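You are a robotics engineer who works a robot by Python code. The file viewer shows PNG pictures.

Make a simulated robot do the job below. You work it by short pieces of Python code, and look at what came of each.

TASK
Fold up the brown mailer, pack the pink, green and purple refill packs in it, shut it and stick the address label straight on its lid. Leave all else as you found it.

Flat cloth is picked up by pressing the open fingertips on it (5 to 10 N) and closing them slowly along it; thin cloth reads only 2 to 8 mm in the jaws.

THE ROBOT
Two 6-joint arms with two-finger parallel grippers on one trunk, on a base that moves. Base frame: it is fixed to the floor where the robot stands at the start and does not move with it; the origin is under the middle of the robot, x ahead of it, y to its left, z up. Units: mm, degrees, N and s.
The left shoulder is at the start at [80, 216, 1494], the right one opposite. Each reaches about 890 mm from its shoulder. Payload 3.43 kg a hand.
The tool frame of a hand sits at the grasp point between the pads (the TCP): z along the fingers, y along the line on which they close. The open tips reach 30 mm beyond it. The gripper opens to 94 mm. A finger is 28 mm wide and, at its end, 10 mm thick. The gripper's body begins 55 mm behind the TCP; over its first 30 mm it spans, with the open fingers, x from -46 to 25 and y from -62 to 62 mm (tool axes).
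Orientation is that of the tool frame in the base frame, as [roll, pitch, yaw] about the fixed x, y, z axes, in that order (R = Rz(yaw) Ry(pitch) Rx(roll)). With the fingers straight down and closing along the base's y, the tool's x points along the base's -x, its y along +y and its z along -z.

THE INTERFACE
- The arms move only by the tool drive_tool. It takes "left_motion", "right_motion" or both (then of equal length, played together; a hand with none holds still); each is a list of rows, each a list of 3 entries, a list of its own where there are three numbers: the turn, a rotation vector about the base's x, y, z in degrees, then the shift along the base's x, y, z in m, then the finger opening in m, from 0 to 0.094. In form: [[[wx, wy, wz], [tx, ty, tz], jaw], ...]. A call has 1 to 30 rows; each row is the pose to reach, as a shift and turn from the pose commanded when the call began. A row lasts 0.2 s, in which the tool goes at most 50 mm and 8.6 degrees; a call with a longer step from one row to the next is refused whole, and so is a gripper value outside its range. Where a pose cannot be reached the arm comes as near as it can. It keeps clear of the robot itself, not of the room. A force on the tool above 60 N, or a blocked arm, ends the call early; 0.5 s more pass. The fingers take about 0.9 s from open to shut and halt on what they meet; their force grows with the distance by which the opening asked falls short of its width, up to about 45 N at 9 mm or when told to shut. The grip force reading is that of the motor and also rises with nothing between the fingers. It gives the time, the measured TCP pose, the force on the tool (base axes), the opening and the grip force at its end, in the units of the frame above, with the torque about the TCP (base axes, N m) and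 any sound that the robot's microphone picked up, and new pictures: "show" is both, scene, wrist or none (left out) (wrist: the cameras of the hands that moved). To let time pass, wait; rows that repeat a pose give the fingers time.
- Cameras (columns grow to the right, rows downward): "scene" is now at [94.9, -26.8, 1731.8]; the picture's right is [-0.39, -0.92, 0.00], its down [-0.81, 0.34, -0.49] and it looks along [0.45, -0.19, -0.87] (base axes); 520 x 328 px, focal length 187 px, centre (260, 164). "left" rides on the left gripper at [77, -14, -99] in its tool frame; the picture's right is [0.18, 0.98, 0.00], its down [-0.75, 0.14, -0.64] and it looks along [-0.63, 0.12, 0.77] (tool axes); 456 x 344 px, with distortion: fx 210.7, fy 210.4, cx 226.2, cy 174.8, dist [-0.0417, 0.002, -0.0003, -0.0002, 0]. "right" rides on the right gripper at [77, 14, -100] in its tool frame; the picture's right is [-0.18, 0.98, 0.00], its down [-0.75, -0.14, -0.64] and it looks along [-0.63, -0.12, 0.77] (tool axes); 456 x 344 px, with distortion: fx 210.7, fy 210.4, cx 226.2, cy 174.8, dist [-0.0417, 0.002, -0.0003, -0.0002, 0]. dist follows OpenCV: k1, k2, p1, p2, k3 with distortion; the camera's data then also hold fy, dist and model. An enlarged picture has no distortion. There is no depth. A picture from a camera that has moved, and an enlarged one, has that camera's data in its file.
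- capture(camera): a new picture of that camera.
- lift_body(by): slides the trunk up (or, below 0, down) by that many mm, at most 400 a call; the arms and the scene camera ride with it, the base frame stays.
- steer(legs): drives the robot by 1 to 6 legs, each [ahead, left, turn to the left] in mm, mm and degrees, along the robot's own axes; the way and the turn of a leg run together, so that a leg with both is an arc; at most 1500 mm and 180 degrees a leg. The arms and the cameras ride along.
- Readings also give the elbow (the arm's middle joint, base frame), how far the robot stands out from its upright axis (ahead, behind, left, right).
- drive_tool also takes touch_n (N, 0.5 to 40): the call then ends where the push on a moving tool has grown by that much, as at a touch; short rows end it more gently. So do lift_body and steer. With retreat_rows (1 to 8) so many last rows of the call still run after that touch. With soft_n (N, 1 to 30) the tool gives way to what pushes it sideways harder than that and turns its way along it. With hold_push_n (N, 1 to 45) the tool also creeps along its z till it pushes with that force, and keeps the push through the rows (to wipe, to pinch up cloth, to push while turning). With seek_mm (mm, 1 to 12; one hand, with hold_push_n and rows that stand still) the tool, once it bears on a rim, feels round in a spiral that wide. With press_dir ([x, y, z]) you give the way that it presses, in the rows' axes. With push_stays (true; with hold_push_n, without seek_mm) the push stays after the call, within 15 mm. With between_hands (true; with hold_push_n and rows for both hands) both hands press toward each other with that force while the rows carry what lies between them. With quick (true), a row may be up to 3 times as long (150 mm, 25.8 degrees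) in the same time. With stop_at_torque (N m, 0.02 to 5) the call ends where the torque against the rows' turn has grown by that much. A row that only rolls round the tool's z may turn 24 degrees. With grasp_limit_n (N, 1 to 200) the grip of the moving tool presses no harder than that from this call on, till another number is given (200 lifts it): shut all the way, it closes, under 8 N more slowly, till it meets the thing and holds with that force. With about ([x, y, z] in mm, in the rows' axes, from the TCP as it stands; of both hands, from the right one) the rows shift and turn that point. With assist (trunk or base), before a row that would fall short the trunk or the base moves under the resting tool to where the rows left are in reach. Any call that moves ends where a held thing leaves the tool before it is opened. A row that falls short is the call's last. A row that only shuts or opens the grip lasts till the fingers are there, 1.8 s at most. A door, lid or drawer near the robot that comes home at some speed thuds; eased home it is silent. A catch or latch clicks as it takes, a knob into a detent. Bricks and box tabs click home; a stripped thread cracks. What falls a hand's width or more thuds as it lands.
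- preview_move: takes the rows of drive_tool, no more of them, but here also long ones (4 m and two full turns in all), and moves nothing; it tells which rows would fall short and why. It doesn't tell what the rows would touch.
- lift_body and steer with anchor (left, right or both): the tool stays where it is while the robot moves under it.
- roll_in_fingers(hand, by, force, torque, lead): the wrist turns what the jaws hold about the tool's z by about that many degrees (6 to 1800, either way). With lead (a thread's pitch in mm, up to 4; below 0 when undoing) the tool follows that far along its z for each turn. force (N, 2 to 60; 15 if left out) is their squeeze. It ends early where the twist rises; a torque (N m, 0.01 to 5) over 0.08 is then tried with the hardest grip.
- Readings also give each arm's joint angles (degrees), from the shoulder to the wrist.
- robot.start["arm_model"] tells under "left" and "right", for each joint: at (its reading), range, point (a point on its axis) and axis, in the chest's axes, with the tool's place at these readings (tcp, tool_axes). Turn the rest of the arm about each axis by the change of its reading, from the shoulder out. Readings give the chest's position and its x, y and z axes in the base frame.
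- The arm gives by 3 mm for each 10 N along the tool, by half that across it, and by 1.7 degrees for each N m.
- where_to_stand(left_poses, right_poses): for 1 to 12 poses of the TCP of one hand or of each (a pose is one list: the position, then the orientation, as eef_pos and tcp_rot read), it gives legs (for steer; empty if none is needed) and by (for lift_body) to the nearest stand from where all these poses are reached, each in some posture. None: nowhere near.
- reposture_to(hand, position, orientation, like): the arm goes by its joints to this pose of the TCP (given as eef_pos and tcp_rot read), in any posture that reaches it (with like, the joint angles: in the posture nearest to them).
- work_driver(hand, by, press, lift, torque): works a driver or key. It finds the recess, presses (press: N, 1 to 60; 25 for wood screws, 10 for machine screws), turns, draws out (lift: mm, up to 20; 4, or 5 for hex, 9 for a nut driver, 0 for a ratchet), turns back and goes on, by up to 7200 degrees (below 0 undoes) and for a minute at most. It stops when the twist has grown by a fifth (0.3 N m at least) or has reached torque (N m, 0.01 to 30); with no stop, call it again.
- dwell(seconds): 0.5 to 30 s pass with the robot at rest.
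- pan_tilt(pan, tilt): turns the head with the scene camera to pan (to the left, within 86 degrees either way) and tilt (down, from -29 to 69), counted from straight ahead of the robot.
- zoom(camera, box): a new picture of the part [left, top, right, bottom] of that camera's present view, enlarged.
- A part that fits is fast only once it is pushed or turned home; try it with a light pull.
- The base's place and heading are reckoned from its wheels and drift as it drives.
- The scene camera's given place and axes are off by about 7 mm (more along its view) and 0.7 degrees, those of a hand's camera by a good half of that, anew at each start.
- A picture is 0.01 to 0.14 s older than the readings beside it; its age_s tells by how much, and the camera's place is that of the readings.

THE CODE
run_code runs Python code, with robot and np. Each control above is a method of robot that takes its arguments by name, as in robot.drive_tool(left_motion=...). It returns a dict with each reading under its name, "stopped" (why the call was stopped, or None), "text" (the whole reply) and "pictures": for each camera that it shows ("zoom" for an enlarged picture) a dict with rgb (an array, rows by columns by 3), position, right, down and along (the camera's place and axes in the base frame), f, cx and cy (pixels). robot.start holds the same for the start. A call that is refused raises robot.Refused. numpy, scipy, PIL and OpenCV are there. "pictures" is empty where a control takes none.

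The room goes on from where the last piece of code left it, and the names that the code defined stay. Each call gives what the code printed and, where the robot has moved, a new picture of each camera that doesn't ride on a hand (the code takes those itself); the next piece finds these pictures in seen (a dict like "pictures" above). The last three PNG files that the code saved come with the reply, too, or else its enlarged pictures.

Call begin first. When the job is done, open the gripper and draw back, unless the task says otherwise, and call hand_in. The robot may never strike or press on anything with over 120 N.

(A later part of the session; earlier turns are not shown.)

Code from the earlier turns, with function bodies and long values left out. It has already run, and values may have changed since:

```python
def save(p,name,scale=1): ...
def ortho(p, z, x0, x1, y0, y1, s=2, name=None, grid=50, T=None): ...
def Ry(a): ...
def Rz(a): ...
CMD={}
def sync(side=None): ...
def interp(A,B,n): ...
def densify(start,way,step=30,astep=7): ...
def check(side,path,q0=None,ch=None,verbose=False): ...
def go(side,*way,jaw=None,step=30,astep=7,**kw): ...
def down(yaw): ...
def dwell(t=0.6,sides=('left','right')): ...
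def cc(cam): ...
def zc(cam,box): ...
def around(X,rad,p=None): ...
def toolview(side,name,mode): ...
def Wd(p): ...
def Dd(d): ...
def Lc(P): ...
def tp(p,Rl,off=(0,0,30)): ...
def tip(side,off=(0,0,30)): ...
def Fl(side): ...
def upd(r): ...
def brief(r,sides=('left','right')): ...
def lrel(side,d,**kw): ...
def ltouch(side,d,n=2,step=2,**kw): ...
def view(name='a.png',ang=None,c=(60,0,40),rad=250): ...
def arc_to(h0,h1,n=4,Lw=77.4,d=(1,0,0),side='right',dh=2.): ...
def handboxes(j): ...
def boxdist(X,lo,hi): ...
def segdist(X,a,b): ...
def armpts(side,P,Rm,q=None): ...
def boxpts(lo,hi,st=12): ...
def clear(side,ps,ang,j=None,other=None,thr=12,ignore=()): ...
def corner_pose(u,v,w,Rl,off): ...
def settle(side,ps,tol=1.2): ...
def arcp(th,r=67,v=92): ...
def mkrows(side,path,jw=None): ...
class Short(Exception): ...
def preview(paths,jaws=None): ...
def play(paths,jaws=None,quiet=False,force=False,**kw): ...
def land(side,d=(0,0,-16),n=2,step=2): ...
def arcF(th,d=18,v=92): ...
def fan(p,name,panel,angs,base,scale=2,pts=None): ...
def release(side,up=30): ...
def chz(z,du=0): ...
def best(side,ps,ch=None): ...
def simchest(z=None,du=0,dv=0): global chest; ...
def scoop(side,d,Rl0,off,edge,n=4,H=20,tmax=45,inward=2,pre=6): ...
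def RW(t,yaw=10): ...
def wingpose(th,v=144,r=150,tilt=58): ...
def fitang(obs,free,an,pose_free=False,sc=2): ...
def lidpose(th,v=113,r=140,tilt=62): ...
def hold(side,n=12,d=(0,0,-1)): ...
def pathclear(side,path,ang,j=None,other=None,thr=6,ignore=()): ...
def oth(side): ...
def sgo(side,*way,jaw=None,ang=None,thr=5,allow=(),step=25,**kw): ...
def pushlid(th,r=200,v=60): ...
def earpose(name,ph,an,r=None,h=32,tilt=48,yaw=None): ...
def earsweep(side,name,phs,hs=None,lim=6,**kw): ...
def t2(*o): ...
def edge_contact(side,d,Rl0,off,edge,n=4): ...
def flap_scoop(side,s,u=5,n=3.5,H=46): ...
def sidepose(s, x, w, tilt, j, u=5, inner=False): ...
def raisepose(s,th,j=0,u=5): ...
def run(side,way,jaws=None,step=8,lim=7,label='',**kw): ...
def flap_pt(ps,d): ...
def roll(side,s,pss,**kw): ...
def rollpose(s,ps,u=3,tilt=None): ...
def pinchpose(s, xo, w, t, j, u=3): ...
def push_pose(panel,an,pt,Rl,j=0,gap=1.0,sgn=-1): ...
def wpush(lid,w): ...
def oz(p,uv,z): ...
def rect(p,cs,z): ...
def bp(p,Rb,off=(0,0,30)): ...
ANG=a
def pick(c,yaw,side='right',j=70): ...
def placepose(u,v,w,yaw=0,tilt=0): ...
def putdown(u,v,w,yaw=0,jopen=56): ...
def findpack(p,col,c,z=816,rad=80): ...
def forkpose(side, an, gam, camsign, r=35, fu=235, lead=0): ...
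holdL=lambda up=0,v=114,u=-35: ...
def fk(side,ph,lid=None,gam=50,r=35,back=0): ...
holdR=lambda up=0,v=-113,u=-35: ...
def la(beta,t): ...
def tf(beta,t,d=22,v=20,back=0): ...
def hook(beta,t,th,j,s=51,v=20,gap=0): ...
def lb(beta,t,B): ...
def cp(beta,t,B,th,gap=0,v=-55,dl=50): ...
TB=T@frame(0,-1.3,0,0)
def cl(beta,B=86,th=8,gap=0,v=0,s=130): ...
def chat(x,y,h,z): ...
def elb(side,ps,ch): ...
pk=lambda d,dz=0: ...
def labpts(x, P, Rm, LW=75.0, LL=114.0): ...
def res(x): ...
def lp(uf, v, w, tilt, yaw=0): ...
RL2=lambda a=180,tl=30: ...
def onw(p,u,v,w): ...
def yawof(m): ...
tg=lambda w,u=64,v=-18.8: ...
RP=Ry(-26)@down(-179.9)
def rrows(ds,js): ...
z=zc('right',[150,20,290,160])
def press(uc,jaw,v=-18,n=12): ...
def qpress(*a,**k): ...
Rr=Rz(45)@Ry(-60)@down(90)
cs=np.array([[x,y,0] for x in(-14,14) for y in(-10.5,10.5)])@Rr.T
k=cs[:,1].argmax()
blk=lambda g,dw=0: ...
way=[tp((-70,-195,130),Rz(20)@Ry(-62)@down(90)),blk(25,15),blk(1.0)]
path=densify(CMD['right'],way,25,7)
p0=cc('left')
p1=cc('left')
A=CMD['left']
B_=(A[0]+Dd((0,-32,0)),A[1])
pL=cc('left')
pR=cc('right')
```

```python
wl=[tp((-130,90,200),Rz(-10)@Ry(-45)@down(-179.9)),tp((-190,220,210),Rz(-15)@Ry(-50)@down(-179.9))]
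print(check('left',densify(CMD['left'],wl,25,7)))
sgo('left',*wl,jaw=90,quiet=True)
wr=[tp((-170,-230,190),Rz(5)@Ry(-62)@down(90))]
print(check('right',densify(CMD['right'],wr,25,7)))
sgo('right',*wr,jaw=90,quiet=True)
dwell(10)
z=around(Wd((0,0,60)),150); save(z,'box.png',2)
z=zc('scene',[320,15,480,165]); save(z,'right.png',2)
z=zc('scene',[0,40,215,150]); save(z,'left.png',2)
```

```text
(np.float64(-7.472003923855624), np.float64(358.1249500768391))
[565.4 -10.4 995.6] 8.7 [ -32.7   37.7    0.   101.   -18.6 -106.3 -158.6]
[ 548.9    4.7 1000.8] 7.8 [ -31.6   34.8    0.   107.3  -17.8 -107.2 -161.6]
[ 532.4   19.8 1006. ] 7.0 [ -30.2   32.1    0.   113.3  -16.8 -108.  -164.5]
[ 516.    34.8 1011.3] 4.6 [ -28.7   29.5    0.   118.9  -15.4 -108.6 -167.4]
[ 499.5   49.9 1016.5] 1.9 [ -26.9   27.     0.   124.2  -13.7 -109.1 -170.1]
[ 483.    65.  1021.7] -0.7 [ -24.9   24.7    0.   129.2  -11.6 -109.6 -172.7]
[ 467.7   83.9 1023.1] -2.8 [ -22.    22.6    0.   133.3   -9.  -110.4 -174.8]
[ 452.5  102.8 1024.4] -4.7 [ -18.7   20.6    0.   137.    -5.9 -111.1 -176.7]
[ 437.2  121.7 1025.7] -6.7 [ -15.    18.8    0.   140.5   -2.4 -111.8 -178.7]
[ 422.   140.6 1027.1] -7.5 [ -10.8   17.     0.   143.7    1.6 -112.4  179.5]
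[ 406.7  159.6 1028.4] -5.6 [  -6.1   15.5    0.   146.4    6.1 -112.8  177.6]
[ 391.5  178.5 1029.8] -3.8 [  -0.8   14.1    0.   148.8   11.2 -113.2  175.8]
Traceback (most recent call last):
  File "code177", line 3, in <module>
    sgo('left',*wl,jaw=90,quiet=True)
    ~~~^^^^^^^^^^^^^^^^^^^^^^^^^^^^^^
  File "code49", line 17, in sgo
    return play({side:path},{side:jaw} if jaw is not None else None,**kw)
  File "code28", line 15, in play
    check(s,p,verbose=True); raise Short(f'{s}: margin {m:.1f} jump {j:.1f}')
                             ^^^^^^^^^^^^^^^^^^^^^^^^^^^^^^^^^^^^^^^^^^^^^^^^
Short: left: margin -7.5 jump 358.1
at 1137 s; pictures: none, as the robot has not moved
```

```python
r=upd(robot.lift_body(by=170)); sync(); brief(r)
wl=[tp((-90,110,330),Rz(0)@Ry(-45)@down(-150)),tp((-120,270,320),Rz(0)@Ry(-52)@down(-120))]
print(check('left',densify(CMD['left'],wl,25,7)))
sgo('left',*wl,jaw=90,quiet=True)
wr=[tp((-120,-280,300),Rz(5)@Ry(-62)@down(80))]
print(check('right',densify(CMD['right'],wr,25,7)))
sgo('right',*wr,jaw=90,quiet=True)
dwell(10)
z=around(Wd((0,0,60)),150); save(z,'box.png',2)
z=zc('scene',[305,60,445,185]); save(z,'right.png',2)
z=zc('scene',[0,70,225,180]); save(z,'left.png',2)
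```

```text
left tip [-61.6 -16.3 331.7] F [-0.6 -0.7  0.1] T [0.0, -0.02, 0.03] w 69.7 g 0.0
  right tip [ -71.2 -195.3  308.7] F [ 0.1 -0.1 -0.6] T [-0.03, -0.03, 0.0] w 0.0 g 34.7
(np.float64(9.50951344108266), np.float64(5.550983037642752))
(np.float64(19.276531434214306), np.float64(3.700288104506882))
  left tip [-120.2  267.9  321.6] F [0. 0. 0.] T [0.0, 0.0, 0.02] w 89.9 g 0.0
  right tip [-120.  -280.6  301.4] F [-0.  -0.   0.1] T [-0.04, -0.0, 0.03] w 89.3 g 0.0
at 1155 s; pictures: scene, box.png, right.png, left.png
```

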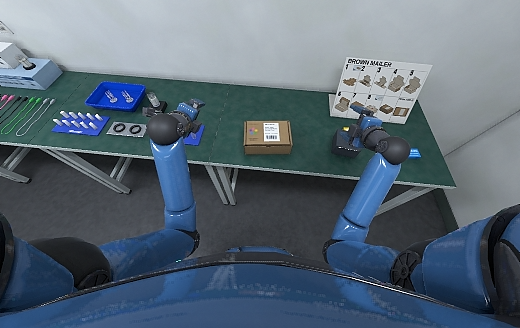

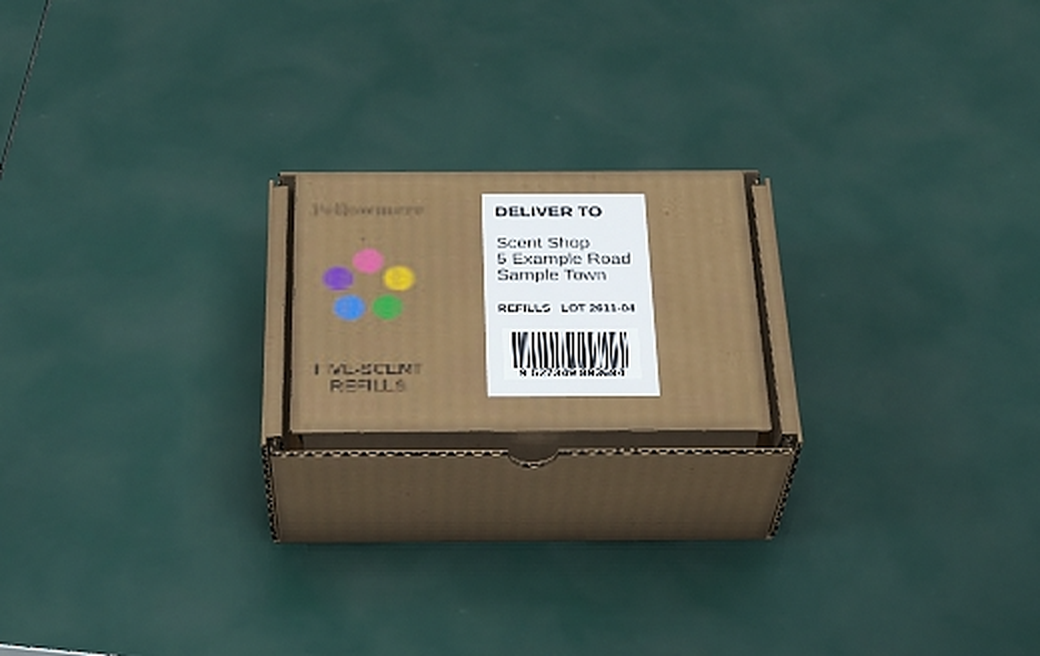

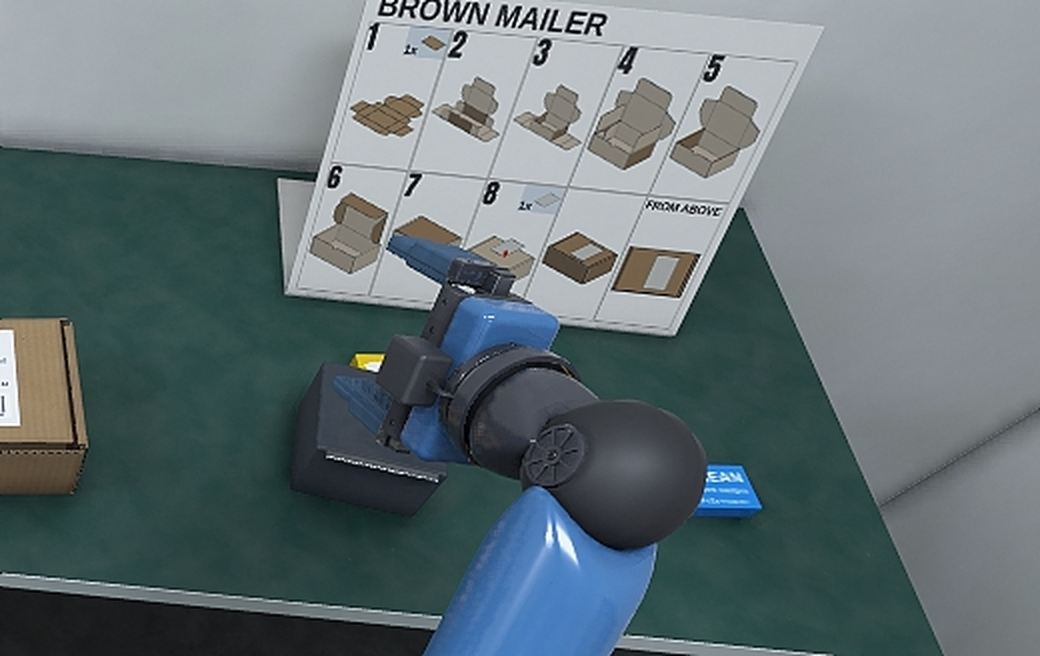

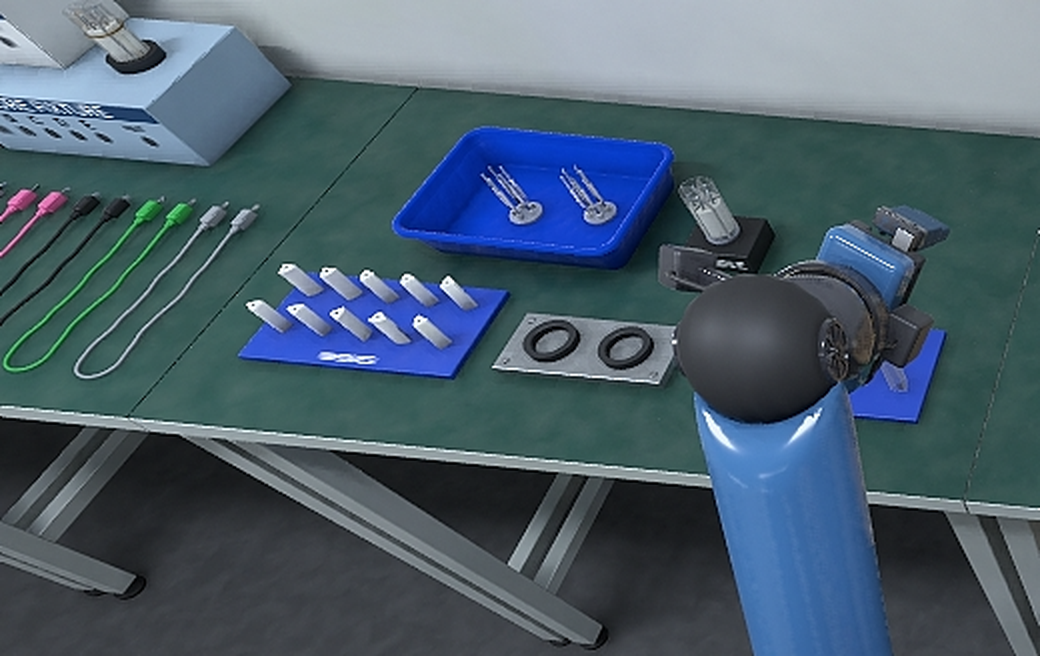

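Request:
hand_in()

```text
Handed in.
```

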